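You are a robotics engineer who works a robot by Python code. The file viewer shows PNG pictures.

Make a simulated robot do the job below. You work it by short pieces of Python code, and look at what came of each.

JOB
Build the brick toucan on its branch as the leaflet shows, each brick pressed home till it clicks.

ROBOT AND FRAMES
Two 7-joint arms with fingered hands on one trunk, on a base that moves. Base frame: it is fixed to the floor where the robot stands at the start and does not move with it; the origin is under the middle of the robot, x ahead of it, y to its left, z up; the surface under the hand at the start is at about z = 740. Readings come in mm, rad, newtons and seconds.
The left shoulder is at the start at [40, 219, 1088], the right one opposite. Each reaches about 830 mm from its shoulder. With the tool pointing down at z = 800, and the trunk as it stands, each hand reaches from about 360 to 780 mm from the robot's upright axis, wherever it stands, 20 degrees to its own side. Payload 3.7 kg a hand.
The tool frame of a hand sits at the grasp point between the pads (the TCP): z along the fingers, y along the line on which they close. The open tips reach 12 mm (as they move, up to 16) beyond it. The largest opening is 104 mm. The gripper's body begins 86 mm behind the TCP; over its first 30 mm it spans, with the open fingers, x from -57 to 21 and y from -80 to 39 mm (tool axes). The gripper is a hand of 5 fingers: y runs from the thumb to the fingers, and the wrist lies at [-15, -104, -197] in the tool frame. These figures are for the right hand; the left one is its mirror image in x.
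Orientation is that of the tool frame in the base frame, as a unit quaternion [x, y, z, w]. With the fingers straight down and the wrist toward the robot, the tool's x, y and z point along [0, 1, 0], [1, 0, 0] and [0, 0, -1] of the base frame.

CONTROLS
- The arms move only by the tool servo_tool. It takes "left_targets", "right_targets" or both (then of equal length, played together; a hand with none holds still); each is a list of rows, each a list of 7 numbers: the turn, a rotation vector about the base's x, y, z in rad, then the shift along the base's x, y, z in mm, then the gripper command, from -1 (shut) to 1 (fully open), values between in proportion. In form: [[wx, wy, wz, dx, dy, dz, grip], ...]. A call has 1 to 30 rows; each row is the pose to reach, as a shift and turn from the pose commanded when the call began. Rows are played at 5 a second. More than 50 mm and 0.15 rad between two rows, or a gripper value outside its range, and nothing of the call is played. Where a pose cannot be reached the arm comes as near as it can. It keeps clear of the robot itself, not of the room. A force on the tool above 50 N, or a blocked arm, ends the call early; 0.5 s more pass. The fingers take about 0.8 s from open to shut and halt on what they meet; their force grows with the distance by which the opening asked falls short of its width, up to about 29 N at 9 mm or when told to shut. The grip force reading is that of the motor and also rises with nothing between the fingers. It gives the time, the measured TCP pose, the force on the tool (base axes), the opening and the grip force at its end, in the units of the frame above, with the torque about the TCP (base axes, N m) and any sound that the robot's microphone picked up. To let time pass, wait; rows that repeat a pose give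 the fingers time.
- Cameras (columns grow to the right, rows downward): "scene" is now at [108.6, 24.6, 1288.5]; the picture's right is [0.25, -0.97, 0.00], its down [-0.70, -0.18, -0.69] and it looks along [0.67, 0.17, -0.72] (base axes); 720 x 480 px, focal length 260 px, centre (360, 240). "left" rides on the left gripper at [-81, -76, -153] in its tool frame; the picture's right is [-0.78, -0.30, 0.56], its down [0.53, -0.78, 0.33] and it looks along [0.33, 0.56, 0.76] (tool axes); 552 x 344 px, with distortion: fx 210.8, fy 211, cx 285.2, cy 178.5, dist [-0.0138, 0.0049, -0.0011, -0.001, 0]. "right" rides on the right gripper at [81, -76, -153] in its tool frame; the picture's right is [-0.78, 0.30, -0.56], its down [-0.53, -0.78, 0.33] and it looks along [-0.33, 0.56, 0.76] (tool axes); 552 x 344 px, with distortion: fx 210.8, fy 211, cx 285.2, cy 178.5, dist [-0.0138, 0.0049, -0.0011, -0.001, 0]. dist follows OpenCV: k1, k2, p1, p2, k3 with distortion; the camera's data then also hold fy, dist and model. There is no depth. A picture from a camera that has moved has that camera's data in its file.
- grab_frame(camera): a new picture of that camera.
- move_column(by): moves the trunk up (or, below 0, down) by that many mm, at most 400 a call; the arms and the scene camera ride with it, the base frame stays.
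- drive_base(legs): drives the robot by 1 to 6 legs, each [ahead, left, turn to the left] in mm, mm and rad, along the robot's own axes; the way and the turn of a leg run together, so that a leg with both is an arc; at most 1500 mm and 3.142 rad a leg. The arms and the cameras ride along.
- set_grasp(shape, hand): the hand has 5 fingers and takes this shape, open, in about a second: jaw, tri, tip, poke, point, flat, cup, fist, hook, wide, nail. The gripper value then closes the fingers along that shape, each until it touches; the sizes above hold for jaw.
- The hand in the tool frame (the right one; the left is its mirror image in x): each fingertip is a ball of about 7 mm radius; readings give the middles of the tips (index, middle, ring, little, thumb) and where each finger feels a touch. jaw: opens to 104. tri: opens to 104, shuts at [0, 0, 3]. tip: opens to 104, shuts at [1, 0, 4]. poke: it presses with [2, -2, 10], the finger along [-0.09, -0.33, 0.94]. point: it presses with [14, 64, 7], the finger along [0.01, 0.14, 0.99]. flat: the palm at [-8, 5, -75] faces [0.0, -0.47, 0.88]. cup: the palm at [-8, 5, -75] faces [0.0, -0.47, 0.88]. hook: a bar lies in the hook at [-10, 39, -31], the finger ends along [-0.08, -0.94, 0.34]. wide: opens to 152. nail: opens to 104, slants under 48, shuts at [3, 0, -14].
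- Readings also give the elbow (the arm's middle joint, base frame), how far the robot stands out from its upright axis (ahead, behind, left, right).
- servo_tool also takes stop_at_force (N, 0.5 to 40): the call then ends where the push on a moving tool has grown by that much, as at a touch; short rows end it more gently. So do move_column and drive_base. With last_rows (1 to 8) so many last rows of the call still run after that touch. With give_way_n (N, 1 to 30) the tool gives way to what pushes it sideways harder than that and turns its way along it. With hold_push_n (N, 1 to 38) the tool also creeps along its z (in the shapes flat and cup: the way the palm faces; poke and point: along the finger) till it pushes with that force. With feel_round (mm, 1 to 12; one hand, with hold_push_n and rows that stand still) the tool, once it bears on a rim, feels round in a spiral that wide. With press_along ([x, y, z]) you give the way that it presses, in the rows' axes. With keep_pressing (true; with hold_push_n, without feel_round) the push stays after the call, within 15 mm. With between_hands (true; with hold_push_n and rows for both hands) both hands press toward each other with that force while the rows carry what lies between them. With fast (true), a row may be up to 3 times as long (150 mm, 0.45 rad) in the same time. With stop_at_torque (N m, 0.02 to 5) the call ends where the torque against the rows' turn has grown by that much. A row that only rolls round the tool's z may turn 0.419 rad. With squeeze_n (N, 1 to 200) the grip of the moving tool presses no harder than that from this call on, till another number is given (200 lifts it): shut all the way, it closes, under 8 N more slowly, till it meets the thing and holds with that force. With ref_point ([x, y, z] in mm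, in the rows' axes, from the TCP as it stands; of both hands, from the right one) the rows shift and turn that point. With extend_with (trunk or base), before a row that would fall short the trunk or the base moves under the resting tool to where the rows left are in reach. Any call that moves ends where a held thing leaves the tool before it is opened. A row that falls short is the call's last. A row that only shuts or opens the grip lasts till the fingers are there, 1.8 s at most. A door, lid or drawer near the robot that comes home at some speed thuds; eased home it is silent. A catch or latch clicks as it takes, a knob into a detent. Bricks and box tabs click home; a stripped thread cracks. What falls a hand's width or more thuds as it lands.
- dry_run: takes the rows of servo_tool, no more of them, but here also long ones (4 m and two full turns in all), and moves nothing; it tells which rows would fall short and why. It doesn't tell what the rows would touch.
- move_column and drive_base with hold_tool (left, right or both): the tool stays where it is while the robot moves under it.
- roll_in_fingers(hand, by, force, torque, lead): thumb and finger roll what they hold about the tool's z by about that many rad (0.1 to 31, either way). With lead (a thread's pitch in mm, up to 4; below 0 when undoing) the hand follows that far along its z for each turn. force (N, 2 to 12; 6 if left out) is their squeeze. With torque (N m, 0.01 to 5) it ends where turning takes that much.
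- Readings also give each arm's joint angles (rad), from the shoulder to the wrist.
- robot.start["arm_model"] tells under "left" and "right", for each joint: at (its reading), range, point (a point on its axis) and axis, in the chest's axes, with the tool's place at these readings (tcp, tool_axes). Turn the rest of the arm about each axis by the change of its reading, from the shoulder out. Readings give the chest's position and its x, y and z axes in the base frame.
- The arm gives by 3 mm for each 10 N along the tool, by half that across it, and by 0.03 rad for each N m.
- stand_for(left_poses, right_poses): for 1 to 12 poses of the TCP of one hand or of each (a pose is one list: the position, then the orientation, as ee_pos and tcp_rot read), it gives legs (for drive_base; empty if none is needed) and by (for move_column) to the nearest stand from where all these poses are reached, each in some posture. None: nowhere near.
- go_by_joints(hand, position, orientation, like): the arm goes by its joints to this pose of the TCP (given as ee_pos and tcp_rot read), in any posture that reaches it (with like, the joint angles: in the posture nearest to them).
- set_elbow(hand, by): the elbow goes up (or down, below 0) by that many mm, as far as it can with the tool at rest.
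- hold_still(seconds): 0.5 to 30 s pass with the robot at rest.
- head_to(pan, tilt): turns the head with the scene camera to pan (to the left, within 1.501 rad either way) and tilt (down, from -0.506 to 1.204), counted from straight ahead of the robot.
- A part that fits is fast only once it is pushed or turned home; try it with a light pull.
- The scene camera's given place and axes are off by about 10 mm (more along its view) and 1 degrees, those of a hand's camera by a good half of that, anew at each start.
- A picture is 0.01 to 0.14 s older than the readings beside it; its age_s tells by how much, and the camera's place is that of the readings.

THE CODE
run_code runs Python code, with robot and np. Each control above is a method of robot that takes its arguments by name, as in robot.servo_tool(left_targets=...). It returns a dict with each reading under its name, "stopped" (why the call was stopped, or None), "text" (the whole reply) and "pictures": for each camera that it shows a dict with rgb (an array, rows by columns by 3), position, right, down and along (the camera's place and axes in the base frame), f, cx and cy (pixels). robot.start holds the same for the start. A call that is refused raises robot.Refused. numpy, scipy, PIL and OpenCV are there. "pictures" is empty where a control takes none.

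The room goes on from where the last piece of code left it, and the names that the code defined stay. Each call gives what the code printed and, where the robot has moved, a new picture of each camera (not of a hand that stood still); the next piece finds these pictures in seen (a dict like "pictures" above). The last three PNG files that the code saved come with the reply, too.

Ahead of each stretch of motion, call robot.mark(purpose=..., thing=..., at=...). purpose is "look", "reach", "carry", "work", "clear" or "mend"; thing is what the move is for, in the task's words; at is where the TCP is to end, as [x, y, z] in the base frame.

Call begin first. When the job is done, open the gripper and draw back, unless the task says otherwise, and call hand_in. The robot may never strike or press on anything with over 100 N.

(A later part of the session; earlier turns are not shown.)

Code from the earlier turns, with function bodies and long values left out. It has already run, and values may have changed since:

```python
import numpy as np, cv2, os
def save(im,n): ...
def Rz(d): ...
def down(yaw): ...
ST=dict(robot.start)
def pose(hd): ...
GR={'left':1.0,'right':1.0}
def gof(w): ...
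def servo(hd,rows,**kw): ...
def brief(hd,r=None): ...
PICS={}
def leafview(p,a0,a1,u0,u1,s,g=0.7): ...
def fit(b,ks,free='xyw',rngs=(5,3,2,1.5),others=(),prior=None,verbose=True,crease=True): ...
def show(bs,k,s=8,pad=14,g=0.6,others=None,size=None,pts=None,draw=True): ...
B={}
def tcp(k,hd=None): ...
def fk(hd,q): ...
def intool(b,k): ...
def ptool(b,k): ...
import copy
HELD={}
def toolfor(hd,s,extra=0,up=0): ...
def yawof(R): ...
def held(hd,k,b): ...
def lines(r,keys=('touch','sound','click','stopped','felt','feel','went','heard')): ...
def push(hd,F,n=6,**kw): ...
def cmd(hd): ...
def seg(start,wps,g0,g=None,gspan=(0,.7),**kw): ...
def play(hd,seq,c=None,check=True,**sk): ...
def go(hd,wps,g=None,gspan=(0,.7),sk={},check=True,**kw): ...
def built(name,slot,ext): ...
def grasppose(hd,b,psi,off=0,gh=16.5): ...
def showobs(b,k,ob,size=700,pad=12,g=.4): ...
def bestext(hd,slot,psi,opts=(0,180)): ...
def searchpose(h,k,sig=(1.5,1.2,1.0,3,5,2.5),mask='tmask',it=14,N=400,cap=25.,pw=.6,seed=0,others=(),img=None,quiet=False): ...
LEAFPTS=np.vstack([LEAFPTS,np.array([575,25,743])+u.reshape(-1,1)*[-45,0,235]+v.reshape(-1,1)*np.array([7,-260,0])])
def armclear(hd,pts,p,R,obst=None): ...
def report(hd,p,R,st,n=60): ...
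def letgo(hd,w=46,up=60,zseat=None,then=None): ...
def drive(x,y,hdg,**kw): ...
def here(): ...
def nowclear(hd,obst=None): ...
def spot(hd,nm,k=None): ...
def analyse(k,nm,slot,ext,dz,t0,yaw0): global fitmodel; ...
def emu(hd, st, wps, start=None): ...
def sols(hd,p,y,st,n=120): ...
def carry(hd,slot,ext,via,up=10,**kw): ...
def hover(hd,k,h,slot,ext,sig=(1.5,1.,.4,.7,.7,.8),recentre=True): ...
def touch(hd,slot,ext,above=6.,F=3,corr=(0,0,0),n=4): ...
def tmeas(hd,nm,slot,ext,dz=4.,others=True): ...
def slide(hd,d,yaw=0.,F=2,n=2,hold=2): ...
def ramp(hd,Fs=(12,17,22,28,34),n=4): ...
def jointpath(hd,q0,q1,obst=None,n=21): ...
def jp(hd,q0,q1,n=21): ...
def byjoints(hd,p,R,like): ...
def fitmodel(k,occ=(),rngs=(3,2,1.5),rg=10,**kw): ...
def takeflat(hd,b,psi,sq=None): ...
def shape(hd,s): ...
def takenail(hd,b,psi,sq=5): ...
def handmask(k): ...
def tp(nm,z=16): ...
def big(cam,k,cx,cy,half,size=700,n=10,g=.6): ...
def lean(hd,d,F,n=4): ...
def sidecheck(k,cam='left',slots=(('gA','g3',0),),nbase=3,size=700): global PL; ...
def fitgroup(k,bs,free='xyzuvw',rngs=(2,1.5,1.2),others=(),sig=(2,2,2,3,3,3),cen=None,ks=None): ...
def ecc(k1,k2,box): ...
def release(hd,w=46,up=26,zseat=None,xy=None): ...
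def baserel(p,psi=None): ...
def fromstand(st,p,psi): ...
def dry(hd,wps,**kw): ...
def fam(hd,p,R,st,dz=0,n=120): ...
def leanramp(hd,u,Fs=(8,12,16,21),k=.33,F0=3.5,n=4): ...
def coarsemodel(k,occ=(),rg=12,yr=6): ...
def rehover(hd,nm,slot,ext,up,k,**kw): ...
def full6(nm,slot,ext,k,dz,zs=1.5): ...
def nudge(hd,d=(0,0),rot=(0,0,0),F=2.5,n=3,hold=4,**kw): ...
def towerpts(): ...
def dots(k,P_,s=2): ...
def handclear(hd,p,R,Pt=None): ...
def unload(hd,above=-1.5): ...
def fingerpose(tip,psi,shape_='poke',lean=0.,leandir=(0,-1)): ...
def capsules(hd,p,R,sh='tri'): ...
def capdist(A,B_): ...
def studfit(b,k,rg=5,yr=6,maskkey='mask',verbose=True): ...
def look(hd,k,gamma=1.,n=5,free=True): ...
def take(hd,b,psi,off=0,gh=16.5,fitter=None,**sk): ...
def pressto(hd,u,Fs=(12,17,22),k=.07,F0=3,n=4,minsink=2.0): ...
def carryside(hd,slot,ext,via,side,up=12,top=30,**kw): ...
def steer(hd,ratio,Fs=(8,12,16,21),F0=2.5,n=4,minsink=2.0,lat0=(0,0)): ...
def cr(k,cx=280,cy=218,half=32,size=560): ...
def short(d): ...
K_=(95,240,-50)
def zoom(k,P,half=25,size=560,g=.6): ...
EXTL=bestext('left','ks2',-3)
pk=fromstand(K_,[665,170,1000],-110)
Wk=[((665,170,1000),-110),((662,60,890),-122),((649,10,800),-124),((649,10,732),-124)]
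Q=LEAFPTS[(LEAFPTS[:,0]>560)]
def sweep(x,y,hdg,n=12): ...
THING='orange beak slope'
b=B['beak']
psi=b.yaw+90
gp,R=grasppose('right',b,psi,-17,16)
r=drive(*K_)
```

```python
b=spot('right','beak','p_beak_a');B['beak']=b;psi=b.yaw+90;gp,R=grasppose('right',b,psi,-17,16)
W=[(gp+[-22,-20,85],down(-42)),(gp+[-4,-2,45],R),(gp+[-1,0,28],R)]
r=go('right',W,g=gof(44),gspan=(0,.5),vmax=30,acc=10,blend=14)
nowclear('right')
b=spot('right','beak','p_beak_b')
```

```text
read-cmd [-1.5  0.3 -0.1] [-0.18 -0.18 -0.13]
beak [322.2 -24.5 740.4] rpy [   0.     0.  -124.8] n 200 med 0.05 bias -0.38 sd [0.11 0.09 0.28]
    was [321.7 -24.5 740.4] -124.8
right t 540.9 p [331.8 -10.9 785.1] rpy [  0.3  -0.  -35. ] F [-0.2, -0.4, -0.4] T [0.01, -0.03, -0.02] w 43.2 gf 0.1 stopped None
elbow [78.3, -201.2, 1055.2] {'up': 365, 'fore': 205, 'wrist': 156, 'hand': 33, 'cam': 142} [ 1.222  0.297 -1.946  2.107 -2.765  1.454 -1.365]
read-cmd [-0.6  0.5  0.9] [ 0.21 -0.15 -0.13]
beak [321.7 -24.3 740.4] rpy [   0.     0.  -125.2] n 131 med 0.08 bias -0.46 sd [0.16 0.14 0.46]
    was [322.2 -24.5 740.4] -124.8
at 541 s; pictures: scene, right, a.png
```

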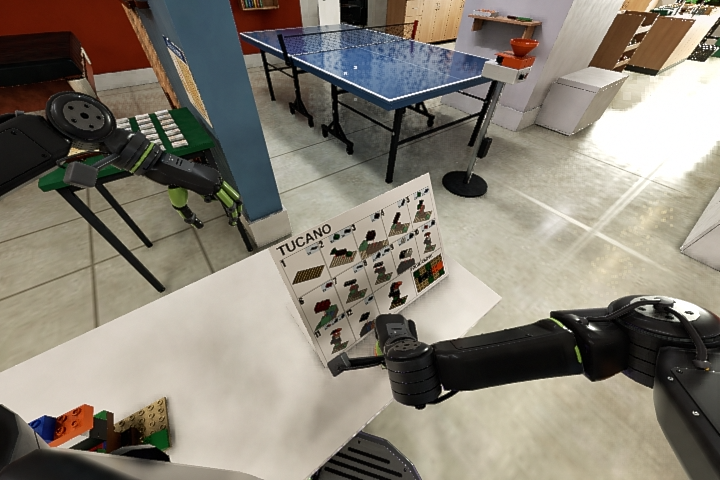

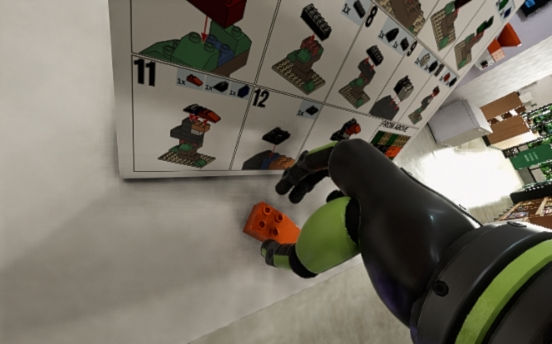

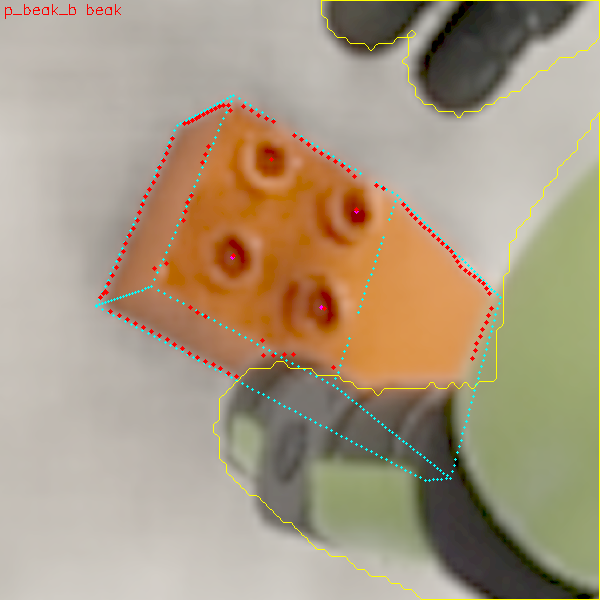

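```python
B['beak']=b;psi=b.yaw+90
h=take('right',b,psi,-17,16,squeeze_n=20)
print(HELD['right'],ST['right_fingertips'])
k='h_beak';look('right',k,free=False);h2=copy.deepcopy(h);ob=fit(h2,[k],rngs=(4,2.5,1.5));ptool(h2,k);save(showobs(h2,k,ob,600,20),'a.png')
save(leafview(PICS['g_beak'],-5,250,-5,110,6.),'b.png')
```

```text
right t 542.6 p [332.7 -12.3 757.7] rpy [  0.3  -0.  -35. ] F [0.1, 0.7, 0.8] T [0.01, 0.01, -0.01] w 43.9 gf 0.0 stopped None
read-cmd [-0.7 -0.6  0.9] [ 0.21 -0.15  0.19]
beak [321.6 -25.  739.9] rpy [   0.     0.  -125.2] n 122 med 0.06 bias -0.24 sd [0.18 0.18 0.51]
beak in tool [-17.7  -2.1  16.9] rot [-0.000e+00 -1.000e-01  1.799e+02]
right t 543.7 p [332.6 -12.1 757.9] rpy [  0.3  -0.  -35. ] F [-0.2, 0.6, 0.1] T [-0.01, -0.05, 0.03] w 26.9 gf 19.8 stopped None
    right_touch: [[9.3, 13.8, 4.2], [-8.1, 13.1, 3.5], -, -, [0.6, -18.5, 2.6]]
(array([[-1.00000000e+00,  1.95873415e-16,  0.00000000e+00],
       [ 2.71635186e-16,  1.00000000e+00,  0.00000000e+00],
       [ 0.00000000e+00,  0.00000000e+00, -1.00000000e+00]]), array([-17.68987557,  -2.2       ,  16.92540168])) [[8.7, 18.8, 3.7], [-9.1, 17.7, 4.4], [-25.1, -7.3, -57.5], [-36.0, -7.7, -62.6], [0.7, -23.9, 2.3]]
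beak [318.9 -24.9 739.9] rpy [   0.     0.  -125.7] n 77 med 0.05 bias -0.1 sd [0.43 0.22 1.  ]
beak in tool [-18.4  -3.9  17.9] rot [ -0.   -0.3 179.2]
at 544 s; pictures: scene, right, a.png, b.png
```

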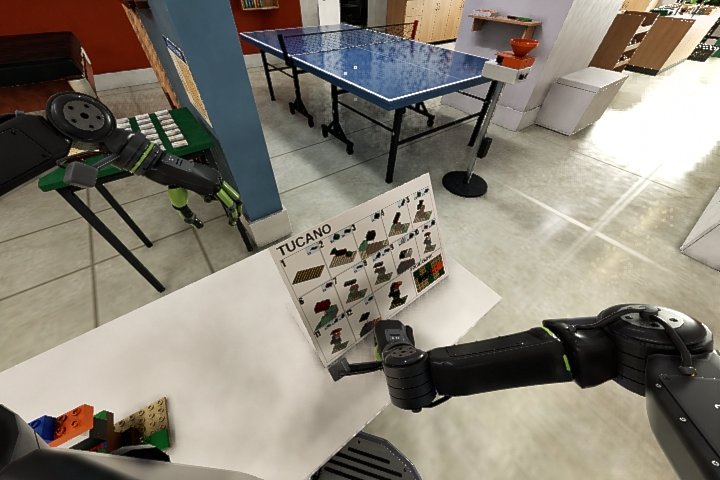

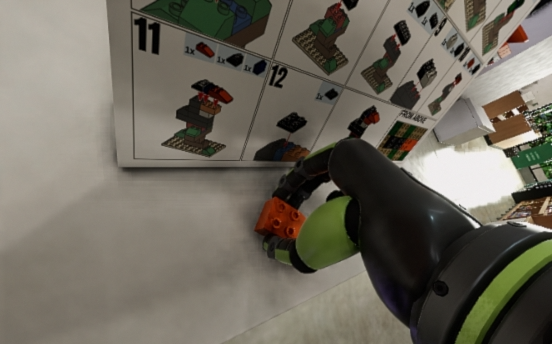

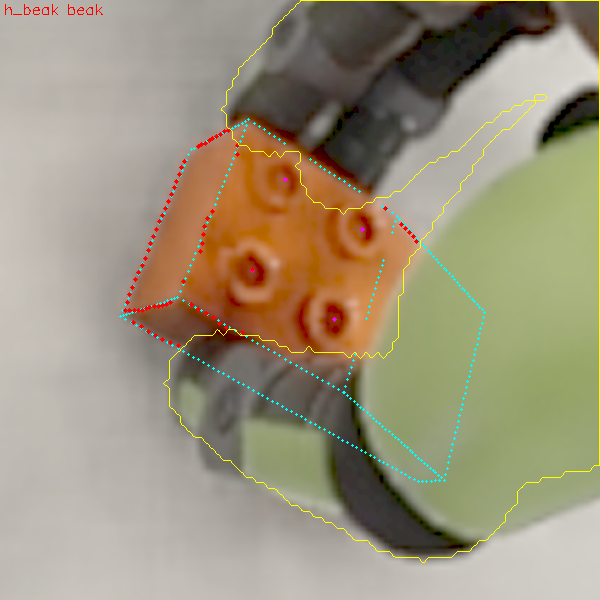

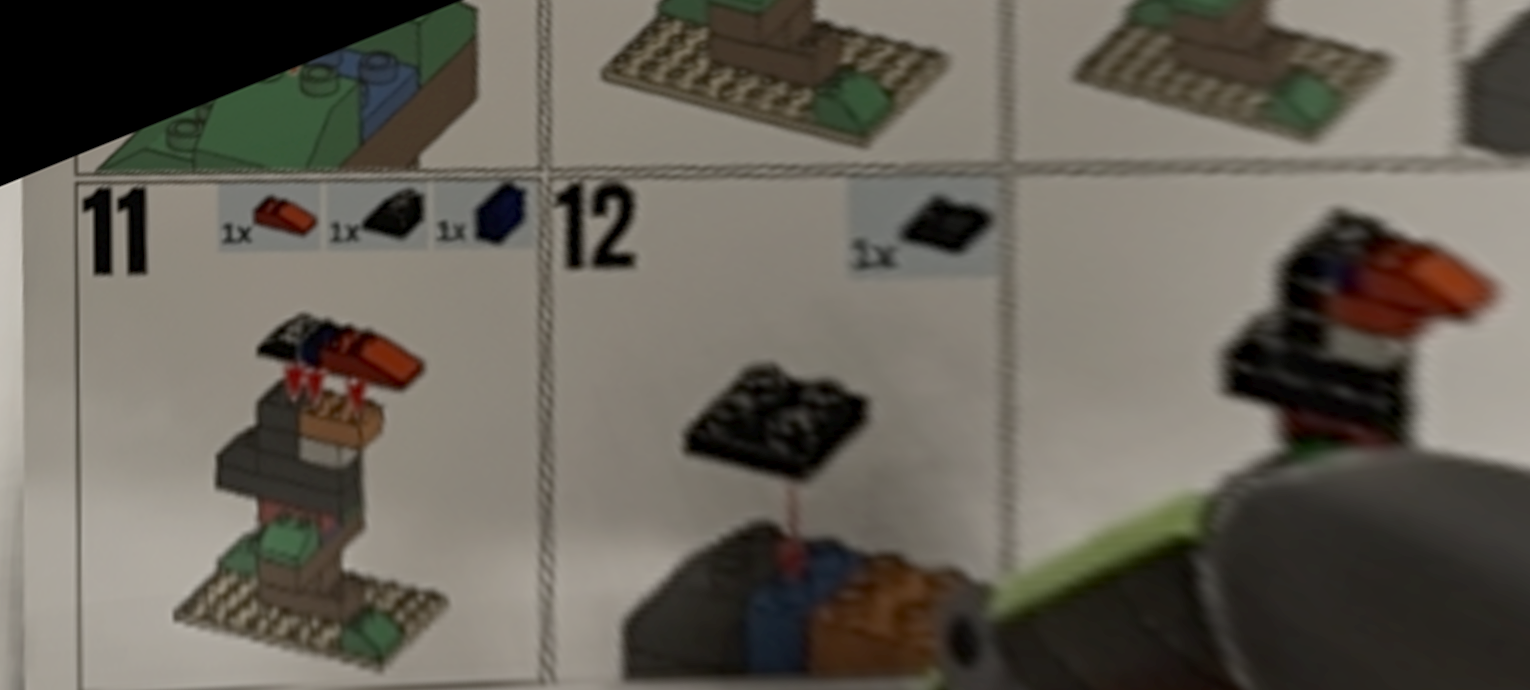

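```python
HELD['right']=(HELD['right'][0],np.array([-17.9,-3.2,17.0]))
c=cmd('right');W=[(c[0]+[-3,0,30],c[1]),(c[0]+[-30,-22,90],down(-42)),(np.array([268,-88,900.]),down(-53))]
robot.mark(purpose='carry',thing=THING,at=[268.,-88.,900.])
r=go('right',W,vmax=32,acc=10,blend=14)
for kk in ['n_bluep','h3_bluep','h4_bluep','o_bluep','t6_bluep','t8_bluep']:
    st=PICS[kk]['st'];hd_=PICS[kk]['cam'];print(kk,hd_,np.round(st[hd_+'_ee_pos'],1),yawof(tcp(kk)[1]),st[hd_+'_width'],st[hd_+'_finger_force'],st[hd_+'_fingertips'][0],st[hd_+'_fingertips'][4],st.get(hd_+'_touch'))
save(np.vstack([np.hstack([cr(kk,292,222,45) for kk in ['n_bluep','h3_bluep','h4_bluep']]),np.hstack([cr(kk,292,222,45) for kk in ['o_bluep','t6_bluep','t8_bluep']])]),'a.png')
```

```text
right t 546.0 p [267.8 -87.9 900.9] rpy [  0.1  -0.1 -52.9] F [1.7, 0.8, -0.8] T [0.03, -0.02, 0.0] w 23.7 gf 19.8 stopped None
    right_touch: [[9.0, 14.5, 3.8], [-8.6, 13.5, 4.5], -, -, [1.0, -18.4, 3.0]]
n_bluep left [595.9 508.9 765.2] [-6.000e-02  7.000e-02 -7.424e+01] 41.6 0.2 [-0.9, 27.2, -13.0] [-1.6, -27.8, -14.6] [[-8.9, 14.6, 7.2], [9.1, 14.0, 6.8], None, None, [0.4, -17.3, 6.0]]
h3_bluep left [596.1 510.5 731.8] [-2.300e-01  3.000e-02 -7.426e+01] 29.0 4.8 [-2.6, 16.8, -14.2] [-1.1, -27.3, -14.9] [[-3.5, 13.3, -10.1], None, None, None, [-1.4, -20.8, -13.6]]
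h4_bluep left [596.5 510.9 766.9] [-3.000e-02  8.000e-02 -7.426e+01] 26.0 5.5 [-3.3, 16.7, -12.8] [-1.2, -25.2, -15.3] [[-1.4, 11.5, -9.9], None, None, None, [0.1, -21.2, -10.0]]
o_bluep left [486.6 480.  806.9] [-4.000e-02  8.000e-02 -8.676e+01] 26.0 5.1 [-3.3, 16.7, -12.8] [-1.2, -25.2, -15.3] [[0.8, 12.1, -8.4], None, None, None, [0.8, -20.2, -8.9]]
t6_bluep left [486.9 480.9 803.2] [  0.11  -0.23 -87.37] 26.1 5.4 [-3.3, 16.7, -12.8] [-1.2, -25.2, -15.3] [[-1.0, 12.3, -9.3], None, None, None, [0.2, -20.0, -9.5]]
t8_bluep left [486.  481.9 801.6] [  0.     0.   -87.94] 26.6 5.3 [-3.2, 16.6, -13.6] [-1.2, -25.2, -15.3] [[-0.1, 12.1, -8.7], None, None, None, [0.9, -20.2, -9.8]]
at 546 s; pictures: scene, right, a.png
```

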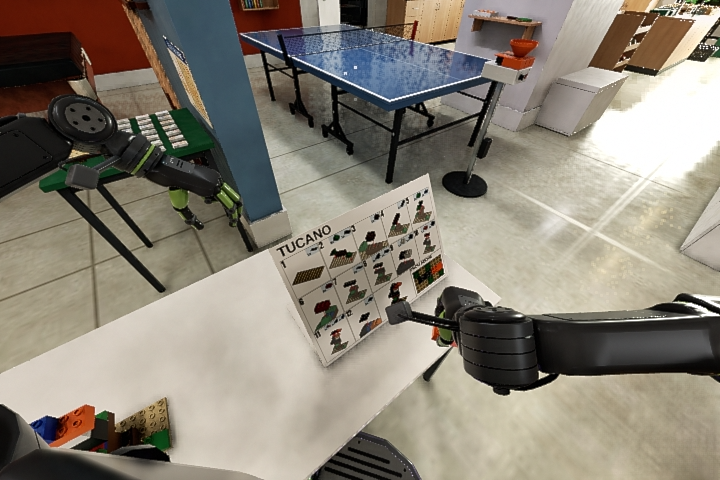

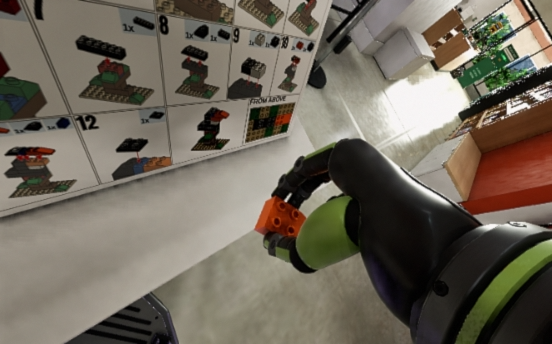

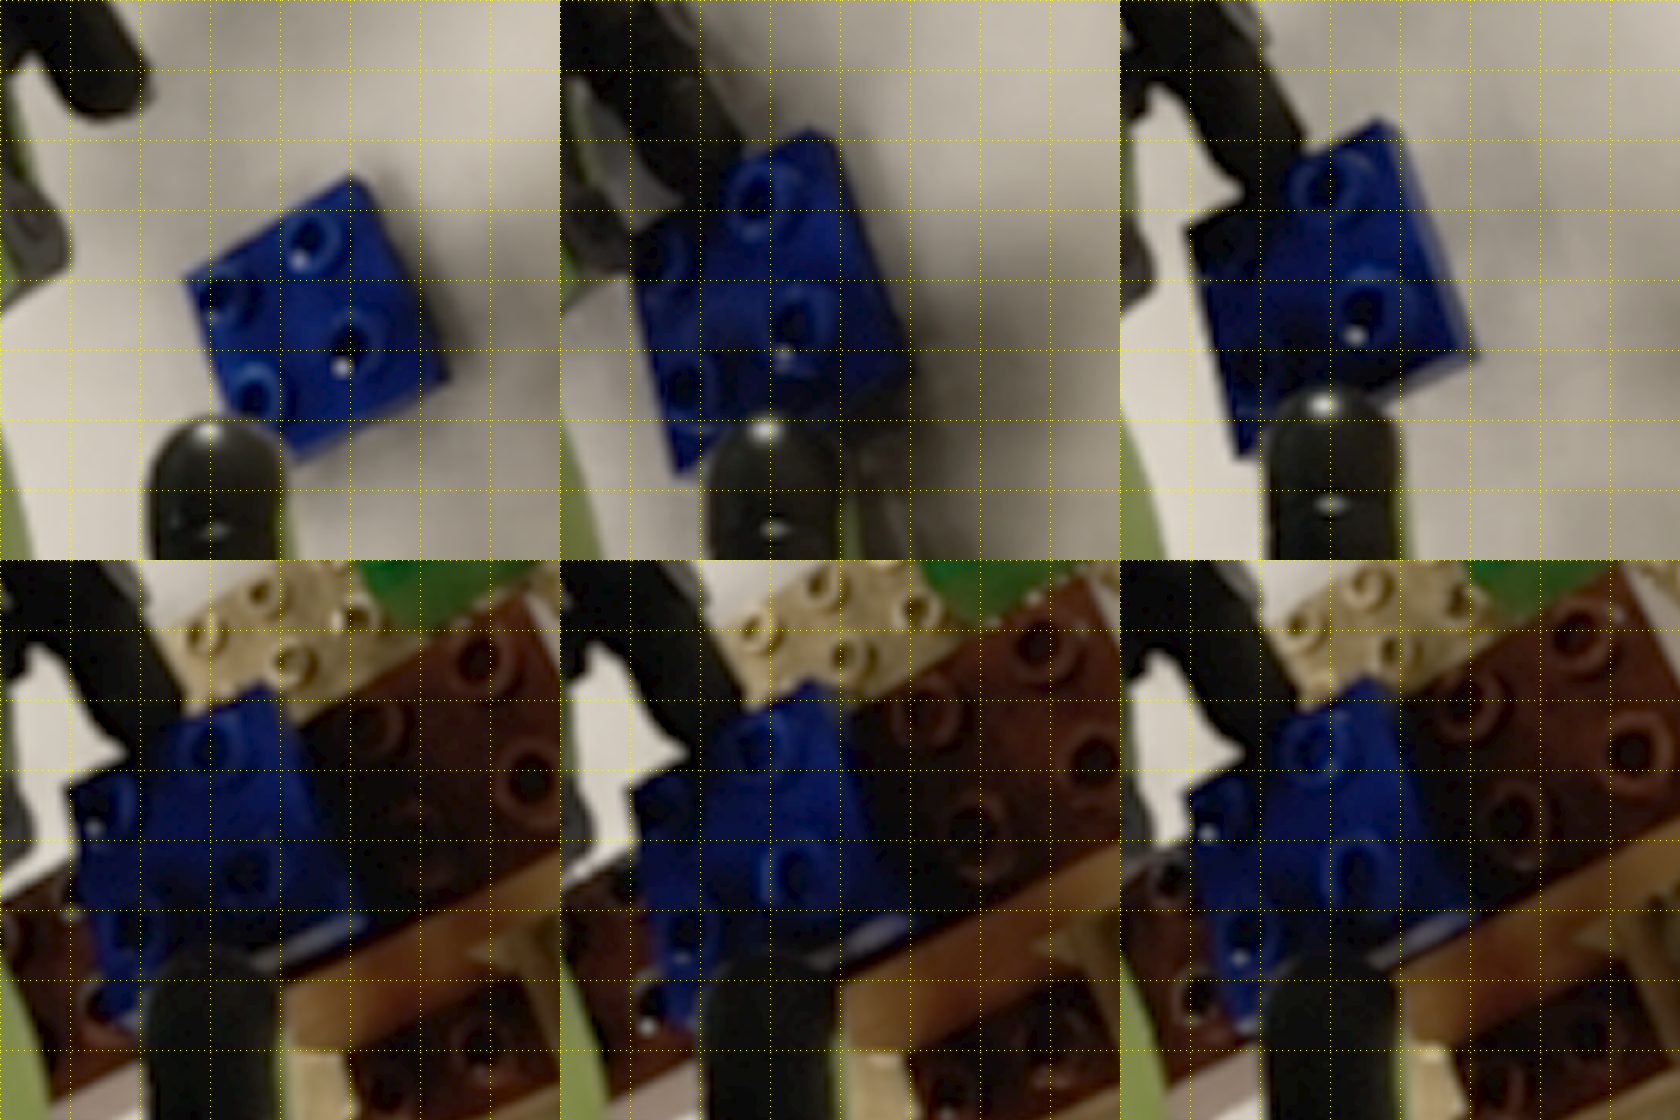

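```python
THING='black 2x2 plate'
b=spot('left','kp','p_kp_a')
kp=B['kp'];psi=kp.yaw-270;R=down(psi);over=kp.t+[0,0,12]-R@[-1.6,-.8,-13.8]
robot.mark(purpose='reach',thing=THING,at=(over-[0,0,8]).tolist())
shape('left','nail')
W=[(np.array([664,60,890.]),down(-122)),(over+[2,2,60],R),(over+[0,0,28],R)]
r=go('left',W,g=gof(42),gspan=(0,.5),vmax=34,acc=10,blend=16)
nowclear('left');print(ST['left_fingertips'])
b=spot('left','kp','p_kp_b')
```

```text
read-cmd [0.1 0.3 0.1] [-0.05  0.36  0.2 ]
kp [649.3   9.6 740.4] rpy [  0.    0.  145.6] n 138 med 0.14 bias -0.47 sd [0.18 0.2  0.98]
    was [649.3   9.6 740.4] 145.8
left t 546.9 p [668.1 167.1 999.3] rpy [  -0.3   -0.2 -110.1] F [0.0, -0.5, -0.2] T [0.01, -0.03, 0.02] w 100.3 gf 0.1 stopped None
[[-0.6, 55.5, 3.4], [9.1, -2.6, -44.0], [24.7, -7.4, -54.5], [36.1, -9.1, -60.6], [-0.1, -59.2, 2.4]]
left t 549.8 p [649.9   8.5 767.2] rpy [  -0.2   -0.2 -123.8] F [0.4, -0.1, -0.1] T [-0.02, -0.03, -0.02] w 42.0 gf 0.1 stopped None
    right_touch: [[8.3, 14.4, 3.5], [-9.3, 14.3, 4.4], -, -, [-0.2, -17.0, 3.6]]
elbow [586.1, 334.7, 1048.4] {'up': 166, 'fore': 103, 'wrist': 111, 'hand': 43, 'cam': 84} [ 1.005  0.831 -1.26   1.121  1.927 -1.025 -1.276]
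[[-1.2, 27.9, -14.3], [9.3, -3.8, -47.4], [24.2, -8.1, -54.3], [36.1, -8.1, -62.2], [-0.8, -29.5, -14.6]]
read-cmd [0.3 0.6 0.3] [-0.04  0.25  0.33]
kp [649.    9.6 740.4] rpy [  0.    0.  145.1] n 82 med 0.06 bias -0.52 sd [0.09 0.09 0.47]
    was [649.3   9.6 740.4] 145.8
at 550 s; pictures: scene, left, a.png
```

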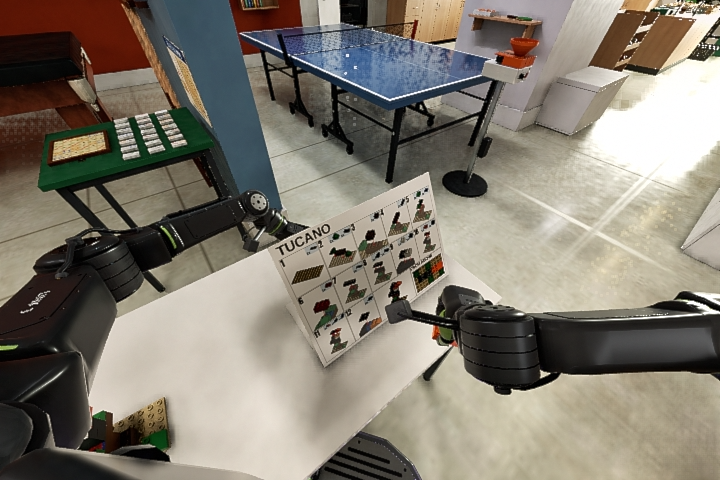

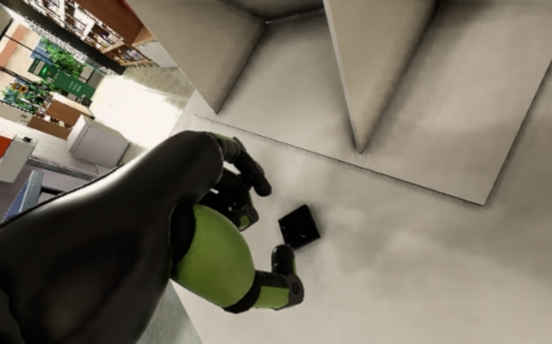

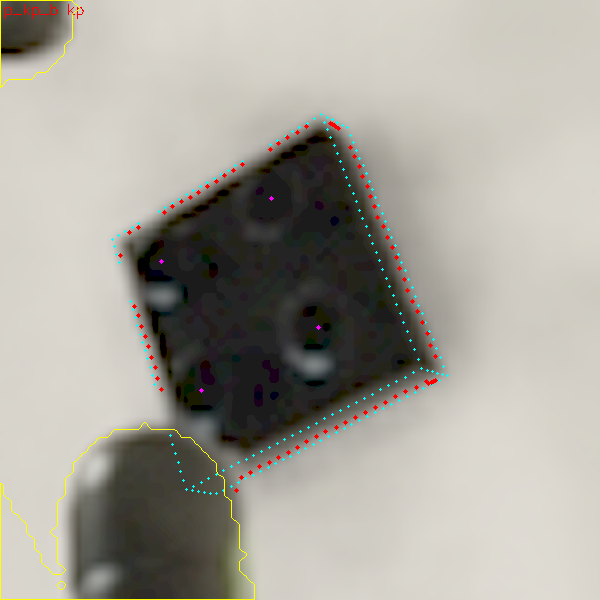

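```python
B['kp']=b;hd='left';psi=b.yaw-270
Tt=np.array(ST[hd+'_fingertips']);mid=(Tt[0]+Tt[4])/2;R=down(psi);c=cmd(hd)
gp=b.t+[0,0,11]-R@[-1.3,-2.0,mid[2]];print(gp)
robot.mark(purpose='reach',thing=THING,at=(gp-[0,0,5]).tolist())
r=play(hd,seg(c,[(np.r_[gp[:2],c[0][2]-8],R),(gp,R)],GR[hd],vmax=10,acc=6,wmax=.05,blend=4),c,stop_at_force=4)
r=push(hd,3,5)
k='g_kp';look(hd,k,free=False);h=copy.deepcopy(b);ob=fit(h,[k],rngs=(4,2.5,1.5));ptool(h,k);save(showobs(h,k,ob,600,20),'a.png');print(ST['left_fingertips'])
```

```text
[648.94803303   7.25772588 736.95      ]
left t 551.8 p [648.9   6.2 736.2] rpy [-1.000e-01 -1.000e-01 -1.248e+02] F [-0.1, -0.4, -0.2] T [0.01, -0.01, -0.01] w 42.0 gf 0.1 stopped None
    right_touch: [[7.6, 13.7, 4.0], [-9.3, 14.2, 3.9], -, -, [-0.3, -17.4, 2.8]]
left t 552.9 p [649.6   6.5 734. ] rpy [  -0.2   -0.3 -124.8] F [-0.9, -0.4, 2.9] T [-0.02, 0.02, -0.02] w 42.5 gf 0.0 stopped None
    left_touch: [[-4.3, 25.0, -6.2], -, -, -, [2.0, -23.7, -6.4]]
    right_touch: [[9.0, 14.7, 3.3], [-9.9, 13.7, 3.7], -, -, [-0.9, -17.1, 2.3]]
kp [650.    9.  740.4] rpy [  0.    0.  145.6] n 81 med 0.07 bias -0.56 sd [0.09 0.11 0.48]
kp in tool [-1.1 -2.2 -6.4] rot [  -0.3    0.2 -179.6]
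[[-1.2, 27.9, -14.3], [9.3, -3.8, -47.4], [24.2, -8.1, -54.3], [36.1, -8.1, -62.2], [-0.8, -29.5, -14.6]]
at 553 s; pictures: scene, left, a.png
```

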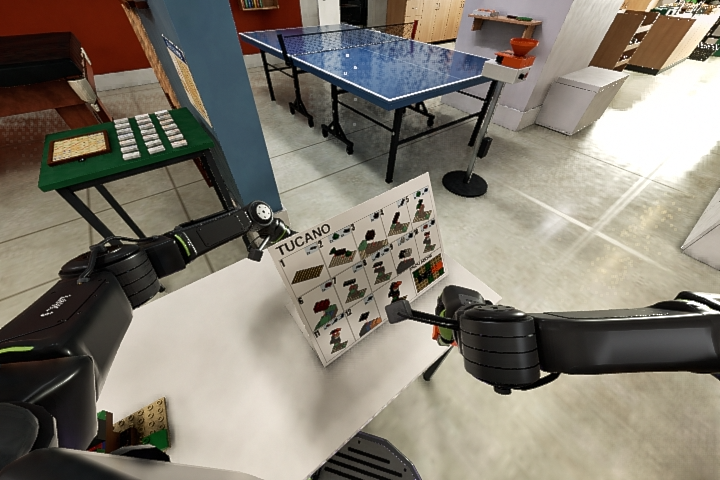

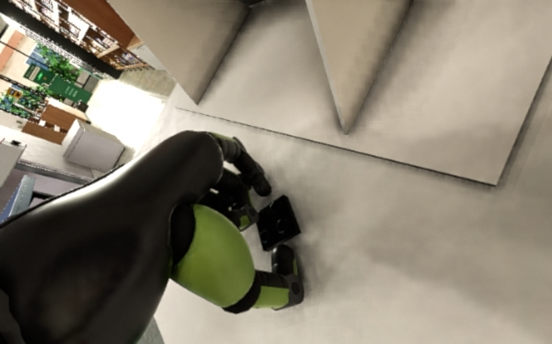

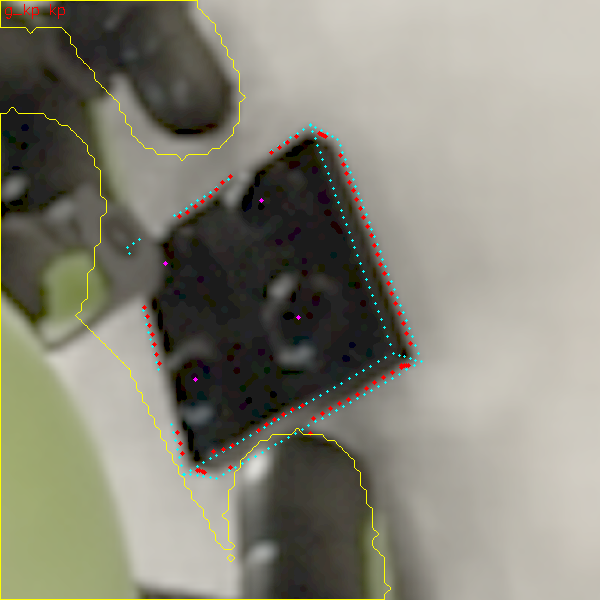

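```python
r=servo(hd,[[0,0,0,0,0,0,-1.]]*2,hold_push_n=3,squeeze_n=5);brief(hd);lines(r);print(ST[hd+'_fingertips'])
if 22<ST['left_width']<34:
    robot.mark(purpose='carry',thing=THING,at=[665.,170.,1005.])
    r=servo(hd,[[0,0,0,0,0,z,-1.] for z in (4,10,18,26,34)]);brief(hd);lines(r);print(ST[hd+'_fingertips'])
    k='h_kp';look(hd,k);HELD['left']=(intool(h,'g_kp')[0],np.array([-1.,-3.5,-5.5]))
    hh=searchpose(held(hd,k,B['kp']),k,(1.5,2,.7,3,5,2.5));save(show([hh],k,size=600,pad=12),'a.png')
```

```text
left t 553.8 p [649.2   6.2 733.9] rpy [  -0.2   -0.2 -124.9] F [0.8, -0.9, 1.8] T [0.01, 0.03, -0.02] w 30.8 gf 4.9 stopped None
    left_touch: [[-6.2, 15.0, -7.2], -, -, -, [-0.9, -23.5, -9.3]]
    right_touch: [[9.5, 14.3, 4.1], [-10.6, 13.6, 4.7], -, -, [-2.1, -17.1, 2.9]]
[[-2.0, 19.5, -14.1], [9.3, -3.8, -47.4], [24.2, -8.1, -54.3], [36.1, -8.1, -62.2], [-1.2, -25.6, -15.1]]
left t 555.2 p [648.3   7.5 766. ] rpy [-0.000e+00  1.000e-01 -1.248e+02] F [-0.8, -0.5, 0.3] T [0.0, 0.02, 0.0] w 25.9 gf 4.8 stopped None
    left_touch: [[0.1, 15.3, -9.9], -, -, -, [0.2, -17.2, -8.6]]
    right_touch: [[9.5, 13.5, 3.6], [-10.0, 13.9, 4.7], -, -, [0.2, -17.8, 3.1]]
[[-1.7, 19.5, -13.2], [8.8, -2.7, -56.4], [25.5, -6.6, -63.1], [36.1, -6.1, -69.2], [-2.1, -22.1, -14.7]]
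read-cmd [-1.  -0.  -0.2] [ 0.11 -0.03  0.13]
search [ 0.3  2.6  0.3  0.5  4.6 -2.4] score [181.2] from [101.5] kp in tool [-1.5 -0.7 -5.1] rot [  -0.7    4.8 -177.2]
at 555 s; pictures: scene, left, a.png
```

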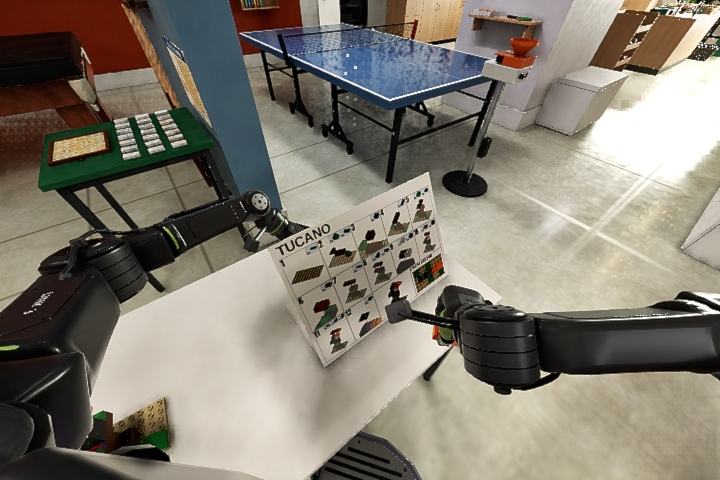

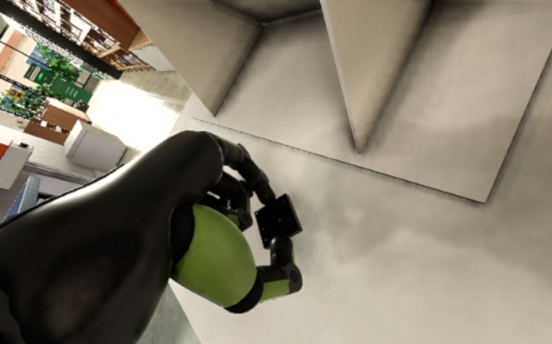

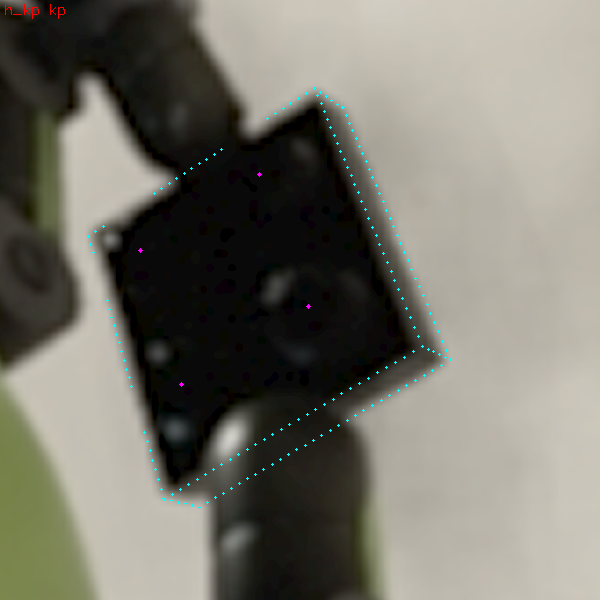

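```python
HELD['left']=intool(hh,k)
c=cmd('left');W=[(c[0]+[3,2,35],c[1]),(np.array([664,60,890.]),down(-122)),(np.array([665,170,1005.]),down(-110))]
r=go('left',W,vmax=32,acc=9,blend=16)
nowclear('left');sweep(0,330,0)
```

```text
left t 558.3 p [ 665.7  171.7 1005.5] rpy [-5.000e-01 -1.000e-01 -1.103e+02] F [-0.7, 0.3, -0.2] T [0.02, -0.02, 0.01] w 25.8 gf 5.3 stopped None
    left_touch: [[0.7, 15.0, -8.8], -, -, -, [1.7, -16.4, -8.5]]
    right_touch: [[9.0, 13.4, 3.9], [-8.5, 14.6, 3.9], -, -, [1.1, -18.4, 2.5]]
elbow [565.6, 509.7, 1156.2] {'up': 306, 'fore': 253, 'wrist': 200, 'hand': 96, 'cam': 218} [ 1.197  1.48  -1.047  1.7    2.044 -1.293 -0.864]
left [(96, 171), (120, 172), (156, 181), (199, 177), (245, 146), (292, 123), (339, 108), (387, 94), (435, 103), (482, 128), (528, 161), (574, 200)] end [ 416.  728. 1005.]
right [(154, 443), (135, 415), (117, 388), (101, 362), (87, 337), (76, 313), (66, 291), (60, 271), (66, 255), (86, 237), (115, 207), (138, 174)] end [364. 256. 901.]
at 558 s; pictures: scene, left
```

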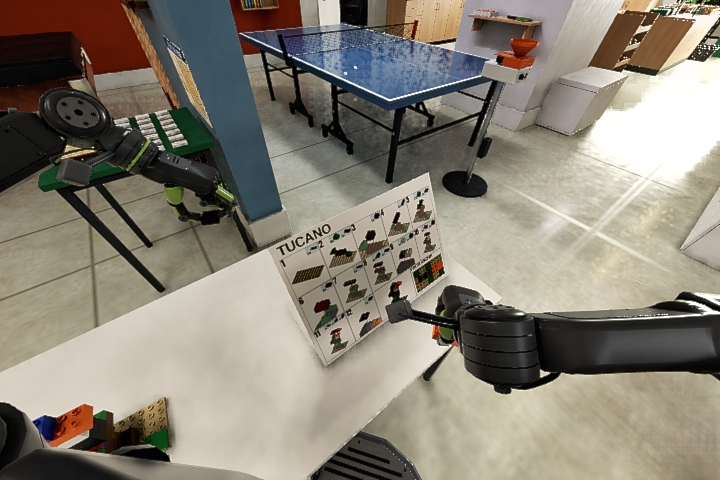

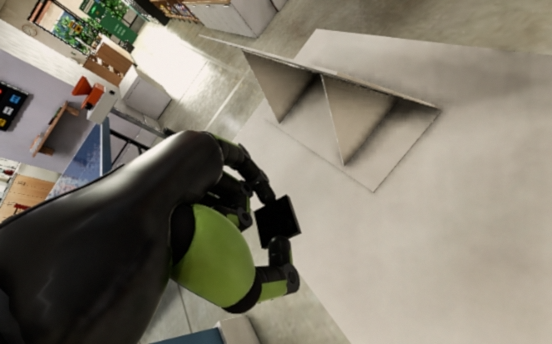

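```python
THING='orange beak slope';EXTR=bestext('right','beak',-3)
robot.mark(purpose='carry',thing=THING,at=toolfor('right','beak',EXTR)[0].tolist())
r=drive(0,330,0);print(ST['left_touch'],ST['right_touch'])
print(EXTR,toolfor('right','beak',EXTR)[0],yawof(toolfor('right','beak',EXTR)[1]))
if not r['stopped']:
    r=carryside('right','beak',EXTR,[(np.array([440,350,950.]),down(-3))],(0,-6.),up=12,top=28)
    if r is not None:
        k='o_beak';look('right',k,n=8);h=hover('right',k,B['beak'],'beak',EXTR,recentre=False)
```

```text
base 1.6 328.2 -0.0 stopped None
left t 561.1 p [ 416.8  723.3 1004.8] rpy [ -0.2  -0.2 -59.4] F [0.9, 0.2, 0.5] T [0.0, 0.01, 0.01] w 25.5 gf 5.1 stopped None
right t 561.1 p [363.5 251.3 900.1] rpy [-0.1 -0.2 -2.4] F [-0.2, -0.6, -0.4] T [0.0, -0.01, 0.0] w 23.5 gf 20.2 stopped None
[[0.4, 15.5, -9.7], None, None, None, [0.6, -16.8, -8.9]] [[8.1, 13.4, 3.6], [-9.2, 13.6, 3.7], None, None, [-0.2, -18.4, 3.3]]
0 [484.56522533 451.91525911 921.23281269] [-0.08  0.04 -2.99]
right t 563.8 p [485.2 446.5 936.2] rpy [-0.1 -0.4 -2.9] F [-0.3, -0.4, 0.7] T [0.01, -0.02, 0.03] w 23.4 gf 20.1 stopped None
    left_touch: [[0.0, 14.7, -9.2], -, -, -, [1.3, -16.6, -9.2]]
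    right_touch: [[9.3, 14.5, 3.3], [-9.1, 14.4, 4.5], -, -, [-0.1, -17.7, 3.4]]
read-cmd [0.4 0.6 0.1] [-0.09 -0.4   0.07]
search [-0.1  0.1 -0.2  0.2  0.   0.3] score [181.] from [179.7] beak in tool [-18.   -3.2  16.8] rot [ -0.2   0.  179.7]
beak [480.2 428.3 919.3] rpy [ -0.  -0. -94.] n 102 med 0.09 bias -0.16 sd [0.32 0.15 0.7 ]
beak in tool [-17.9  -3.7  16.8] rot [ -0.2  -0.  178.9]
coarse [-2.0, 0.0, 0.0] model [480.1 482.8 738.6] [-0.62, 0.57, -93.08] n 1546 med 0.11 sd [0.1  0.09 0.38 0.04 0.05 0.06 0.05]
  off slot: world [ 1.2 -5.  14.8] rot [-0.6 -0.6 -0.6]
at 564 s; pictures: scene, right, left, a.png
```

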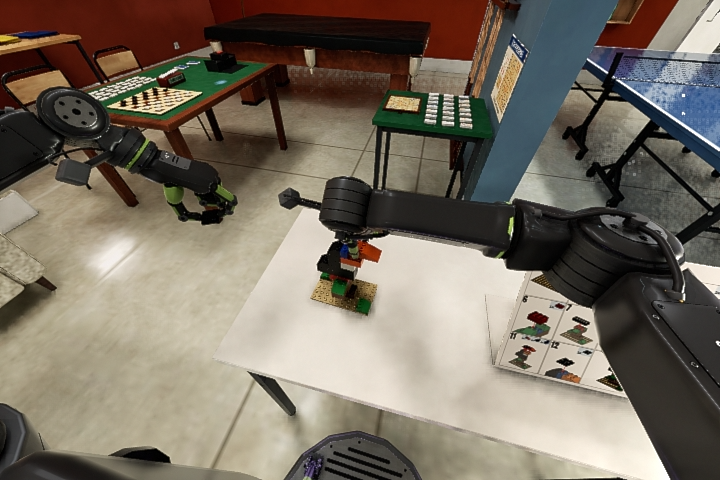

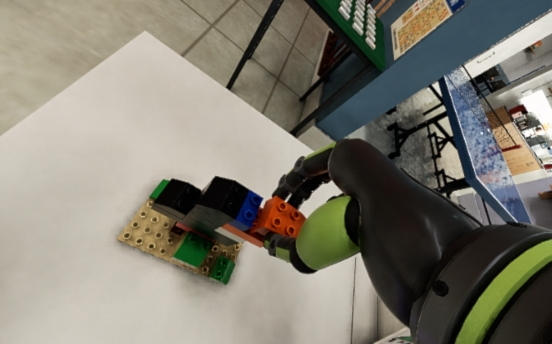

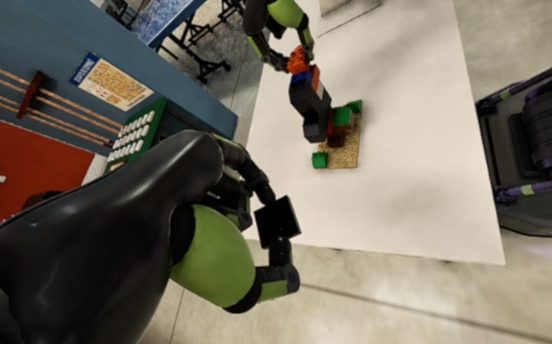

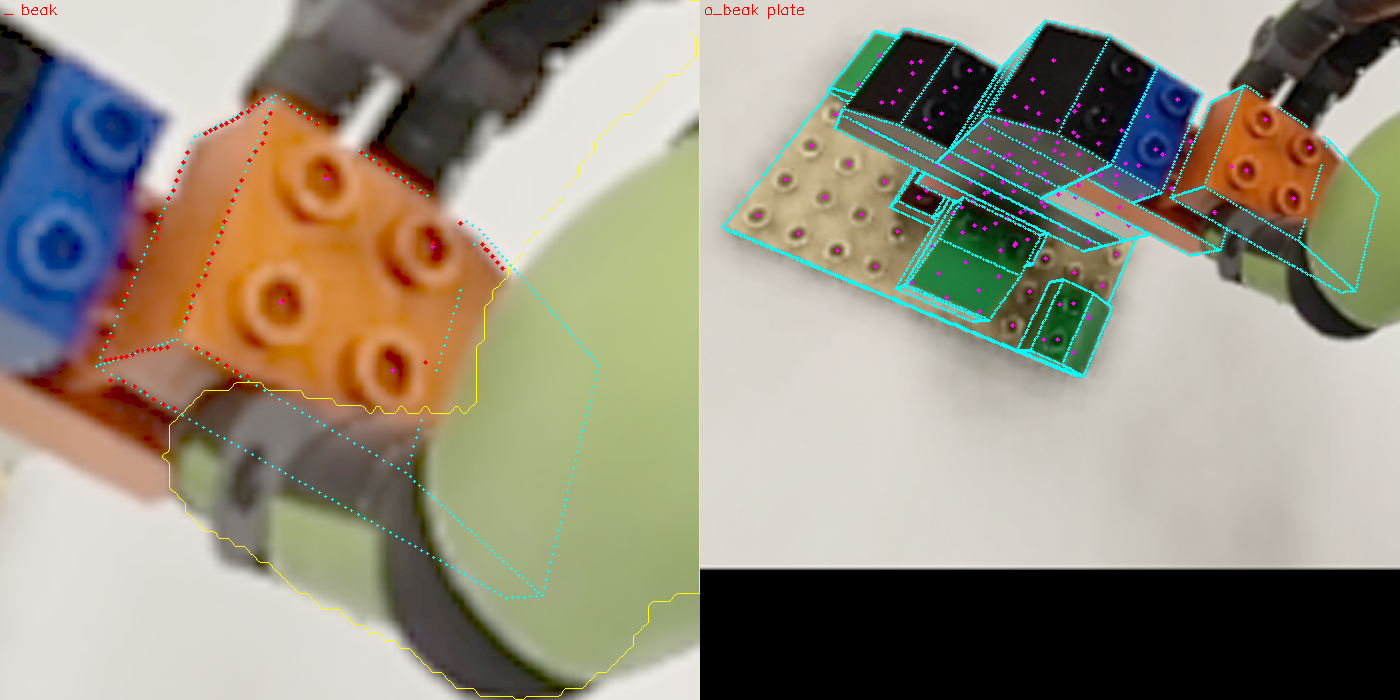

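```python
r=touch('right','beak',EXTR,above=8,F=2.5,corr=(-0.6,0.3,0),n=5)
d,ya=tmeas('right','beak','beak',EXTR);print(d,ya,ST['right_touch'])
```

```text
seat [482.8 451.2 921.3] [ 0.    0.   -2.39]
right t 564.7 p [483.8 451.4 927.8] rpy [ 0.2 -0.2 -2.4] F [0.2, -0.5, -0.4] T [0.0, 0.01, 0.02] w 23.5 gf 20.4 stopped None
    left_touch: [[-0.3, 14.6, -9.0], -, -, -, [0.9, -16.6, -8.9]]
    right_touch: [[9.3, 13.8, 3.7], [-9.0, 14.9, 4.3], -, -, [1.0, -17.6, 3.0]]
right t 566.0 p [482.6 450.8 926.2] rpy [ 0.2 -0.1 -2.5] F [0.4, 0.4, 2.2] T [0.0, -0.02, -0.03] w 23.5 gf 20.7 stopped None
    left_touch: [[0.0, 14.2, -9.3], -, -, -, [0.6, -16.6, -9.1]]
    right_touch: [[8.8, 14.3, 3.8], [-9.2, 13.7, 4.1], -, -, [0.2, -18.7, 2.2]]
above seat 4.9
coarse [1.0, -2.0, 0.0] model [480.4 482.1 738.3] [-0.33, 0.49, -93.09] n 1461 med 0.11 sd [0.09 0.09 0.37 0.04 0.06 0.06 0.05]
t38_beak off [-0.06  0.35] [-0.03  0.1 ] yaw -1.4 -0.4 tcp over seat 21.7 beak in tool [-18.2  -3.2  17.8] rot [ -0.4   0.2 179. ]
[-0.04410985  0.22653142] -0.8935338891587018 [[8.8, 14.3, 3.8], [-9.2, 13.7, 4.1], None, None, [0.2, -18.7, 2.2]]
at 566 s; pictures: scene, right, a.png
```

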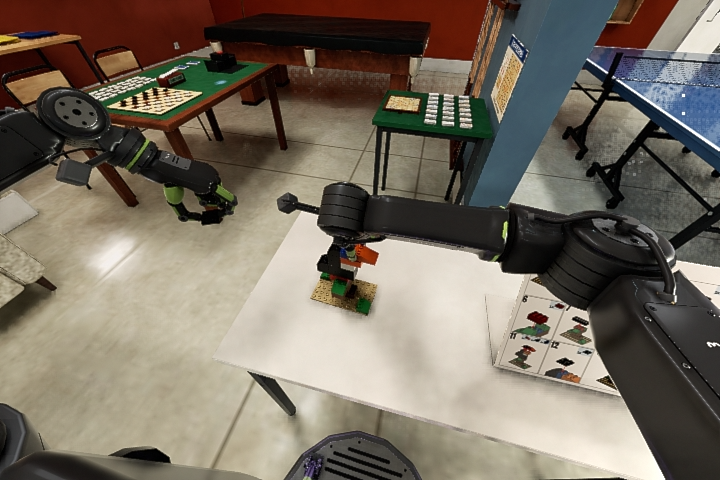

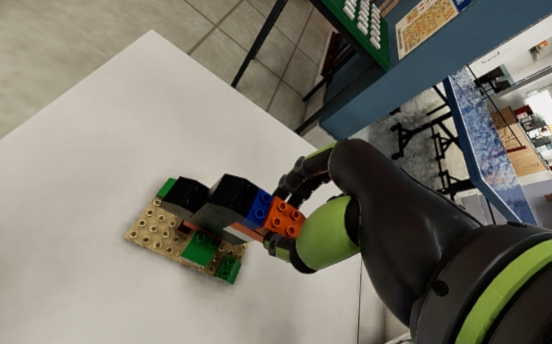

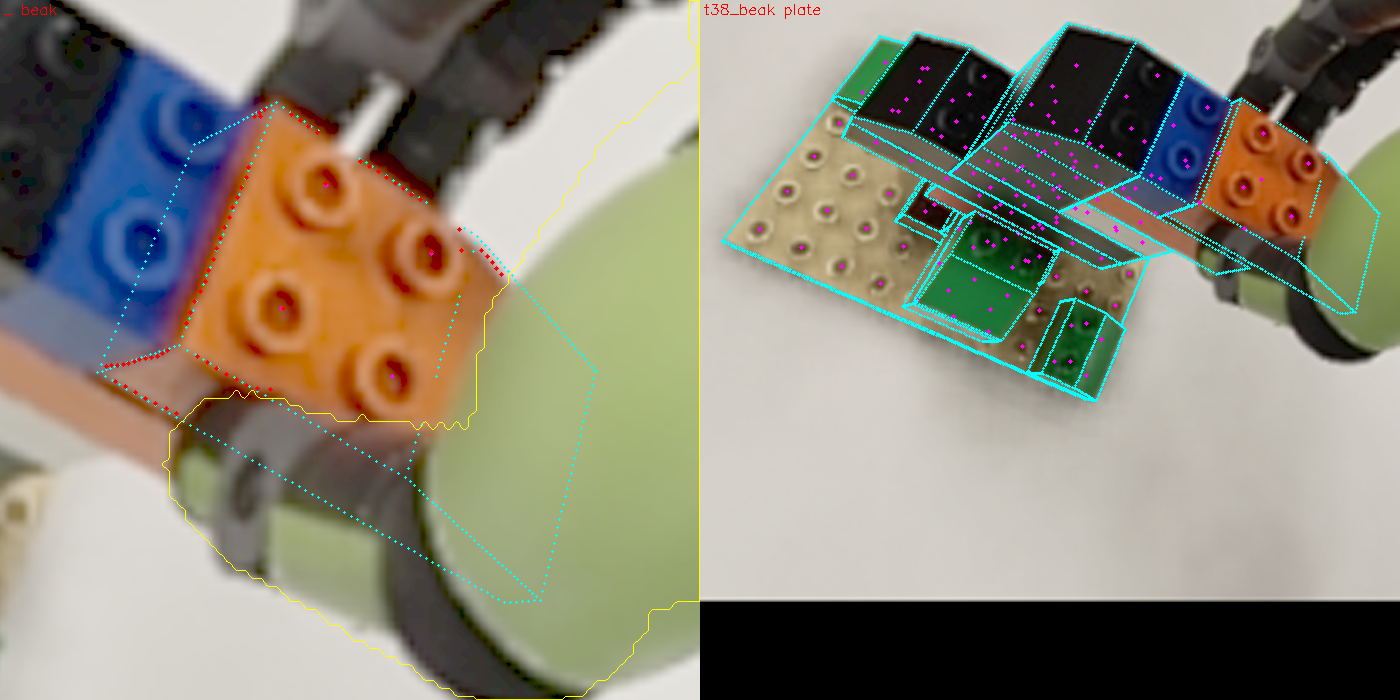

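```python
r=steer('right',(0,0.16),Fs=(6,10,13.5,17),F0=2.3,lat0=(-.2,-.2),minsink=2.5);brief('right');print(ST['right_touch'])
```

```text
F 6 shift [-0.   0.3] got [-0.4 -0.5  6.4] mean [-1.33 -1.07  6.02] ratio [0.14 0.13] sunk 1.2 T [-0.02, 0.04, -0.07]  
F 10 shift [-0.5 -0. ] got [-0.7 -1.2 10.7] mean [-0.11 -1.32  9.15] ratio [0.04 0.13] sunk 0.8 T [-0.04, 0.06, -0.06]  
F 13.5 shift [-0.3  0. ] got [ 0.3 -1.7 10.5] mean [-0.31 -1.13 10.06] ratio [0.   0.14] sunk 4.7 T [0.03, 0.03, -0.03] click 
right t 569.1 p [482.7 450.6 921.5] rpy [ 0.3 -0.5 -2.6] F [0.3, -1.7, 10.5] T [0.03, 0.03, -0.03] w 23.5 gf 20.1 stopped None
[[9.1, 14.2, 4.2], [-7.9, 13.6, 4.6], None, None, [0.1, -17.2, 3.2]]
at 569 s; pictures: scene, right
```

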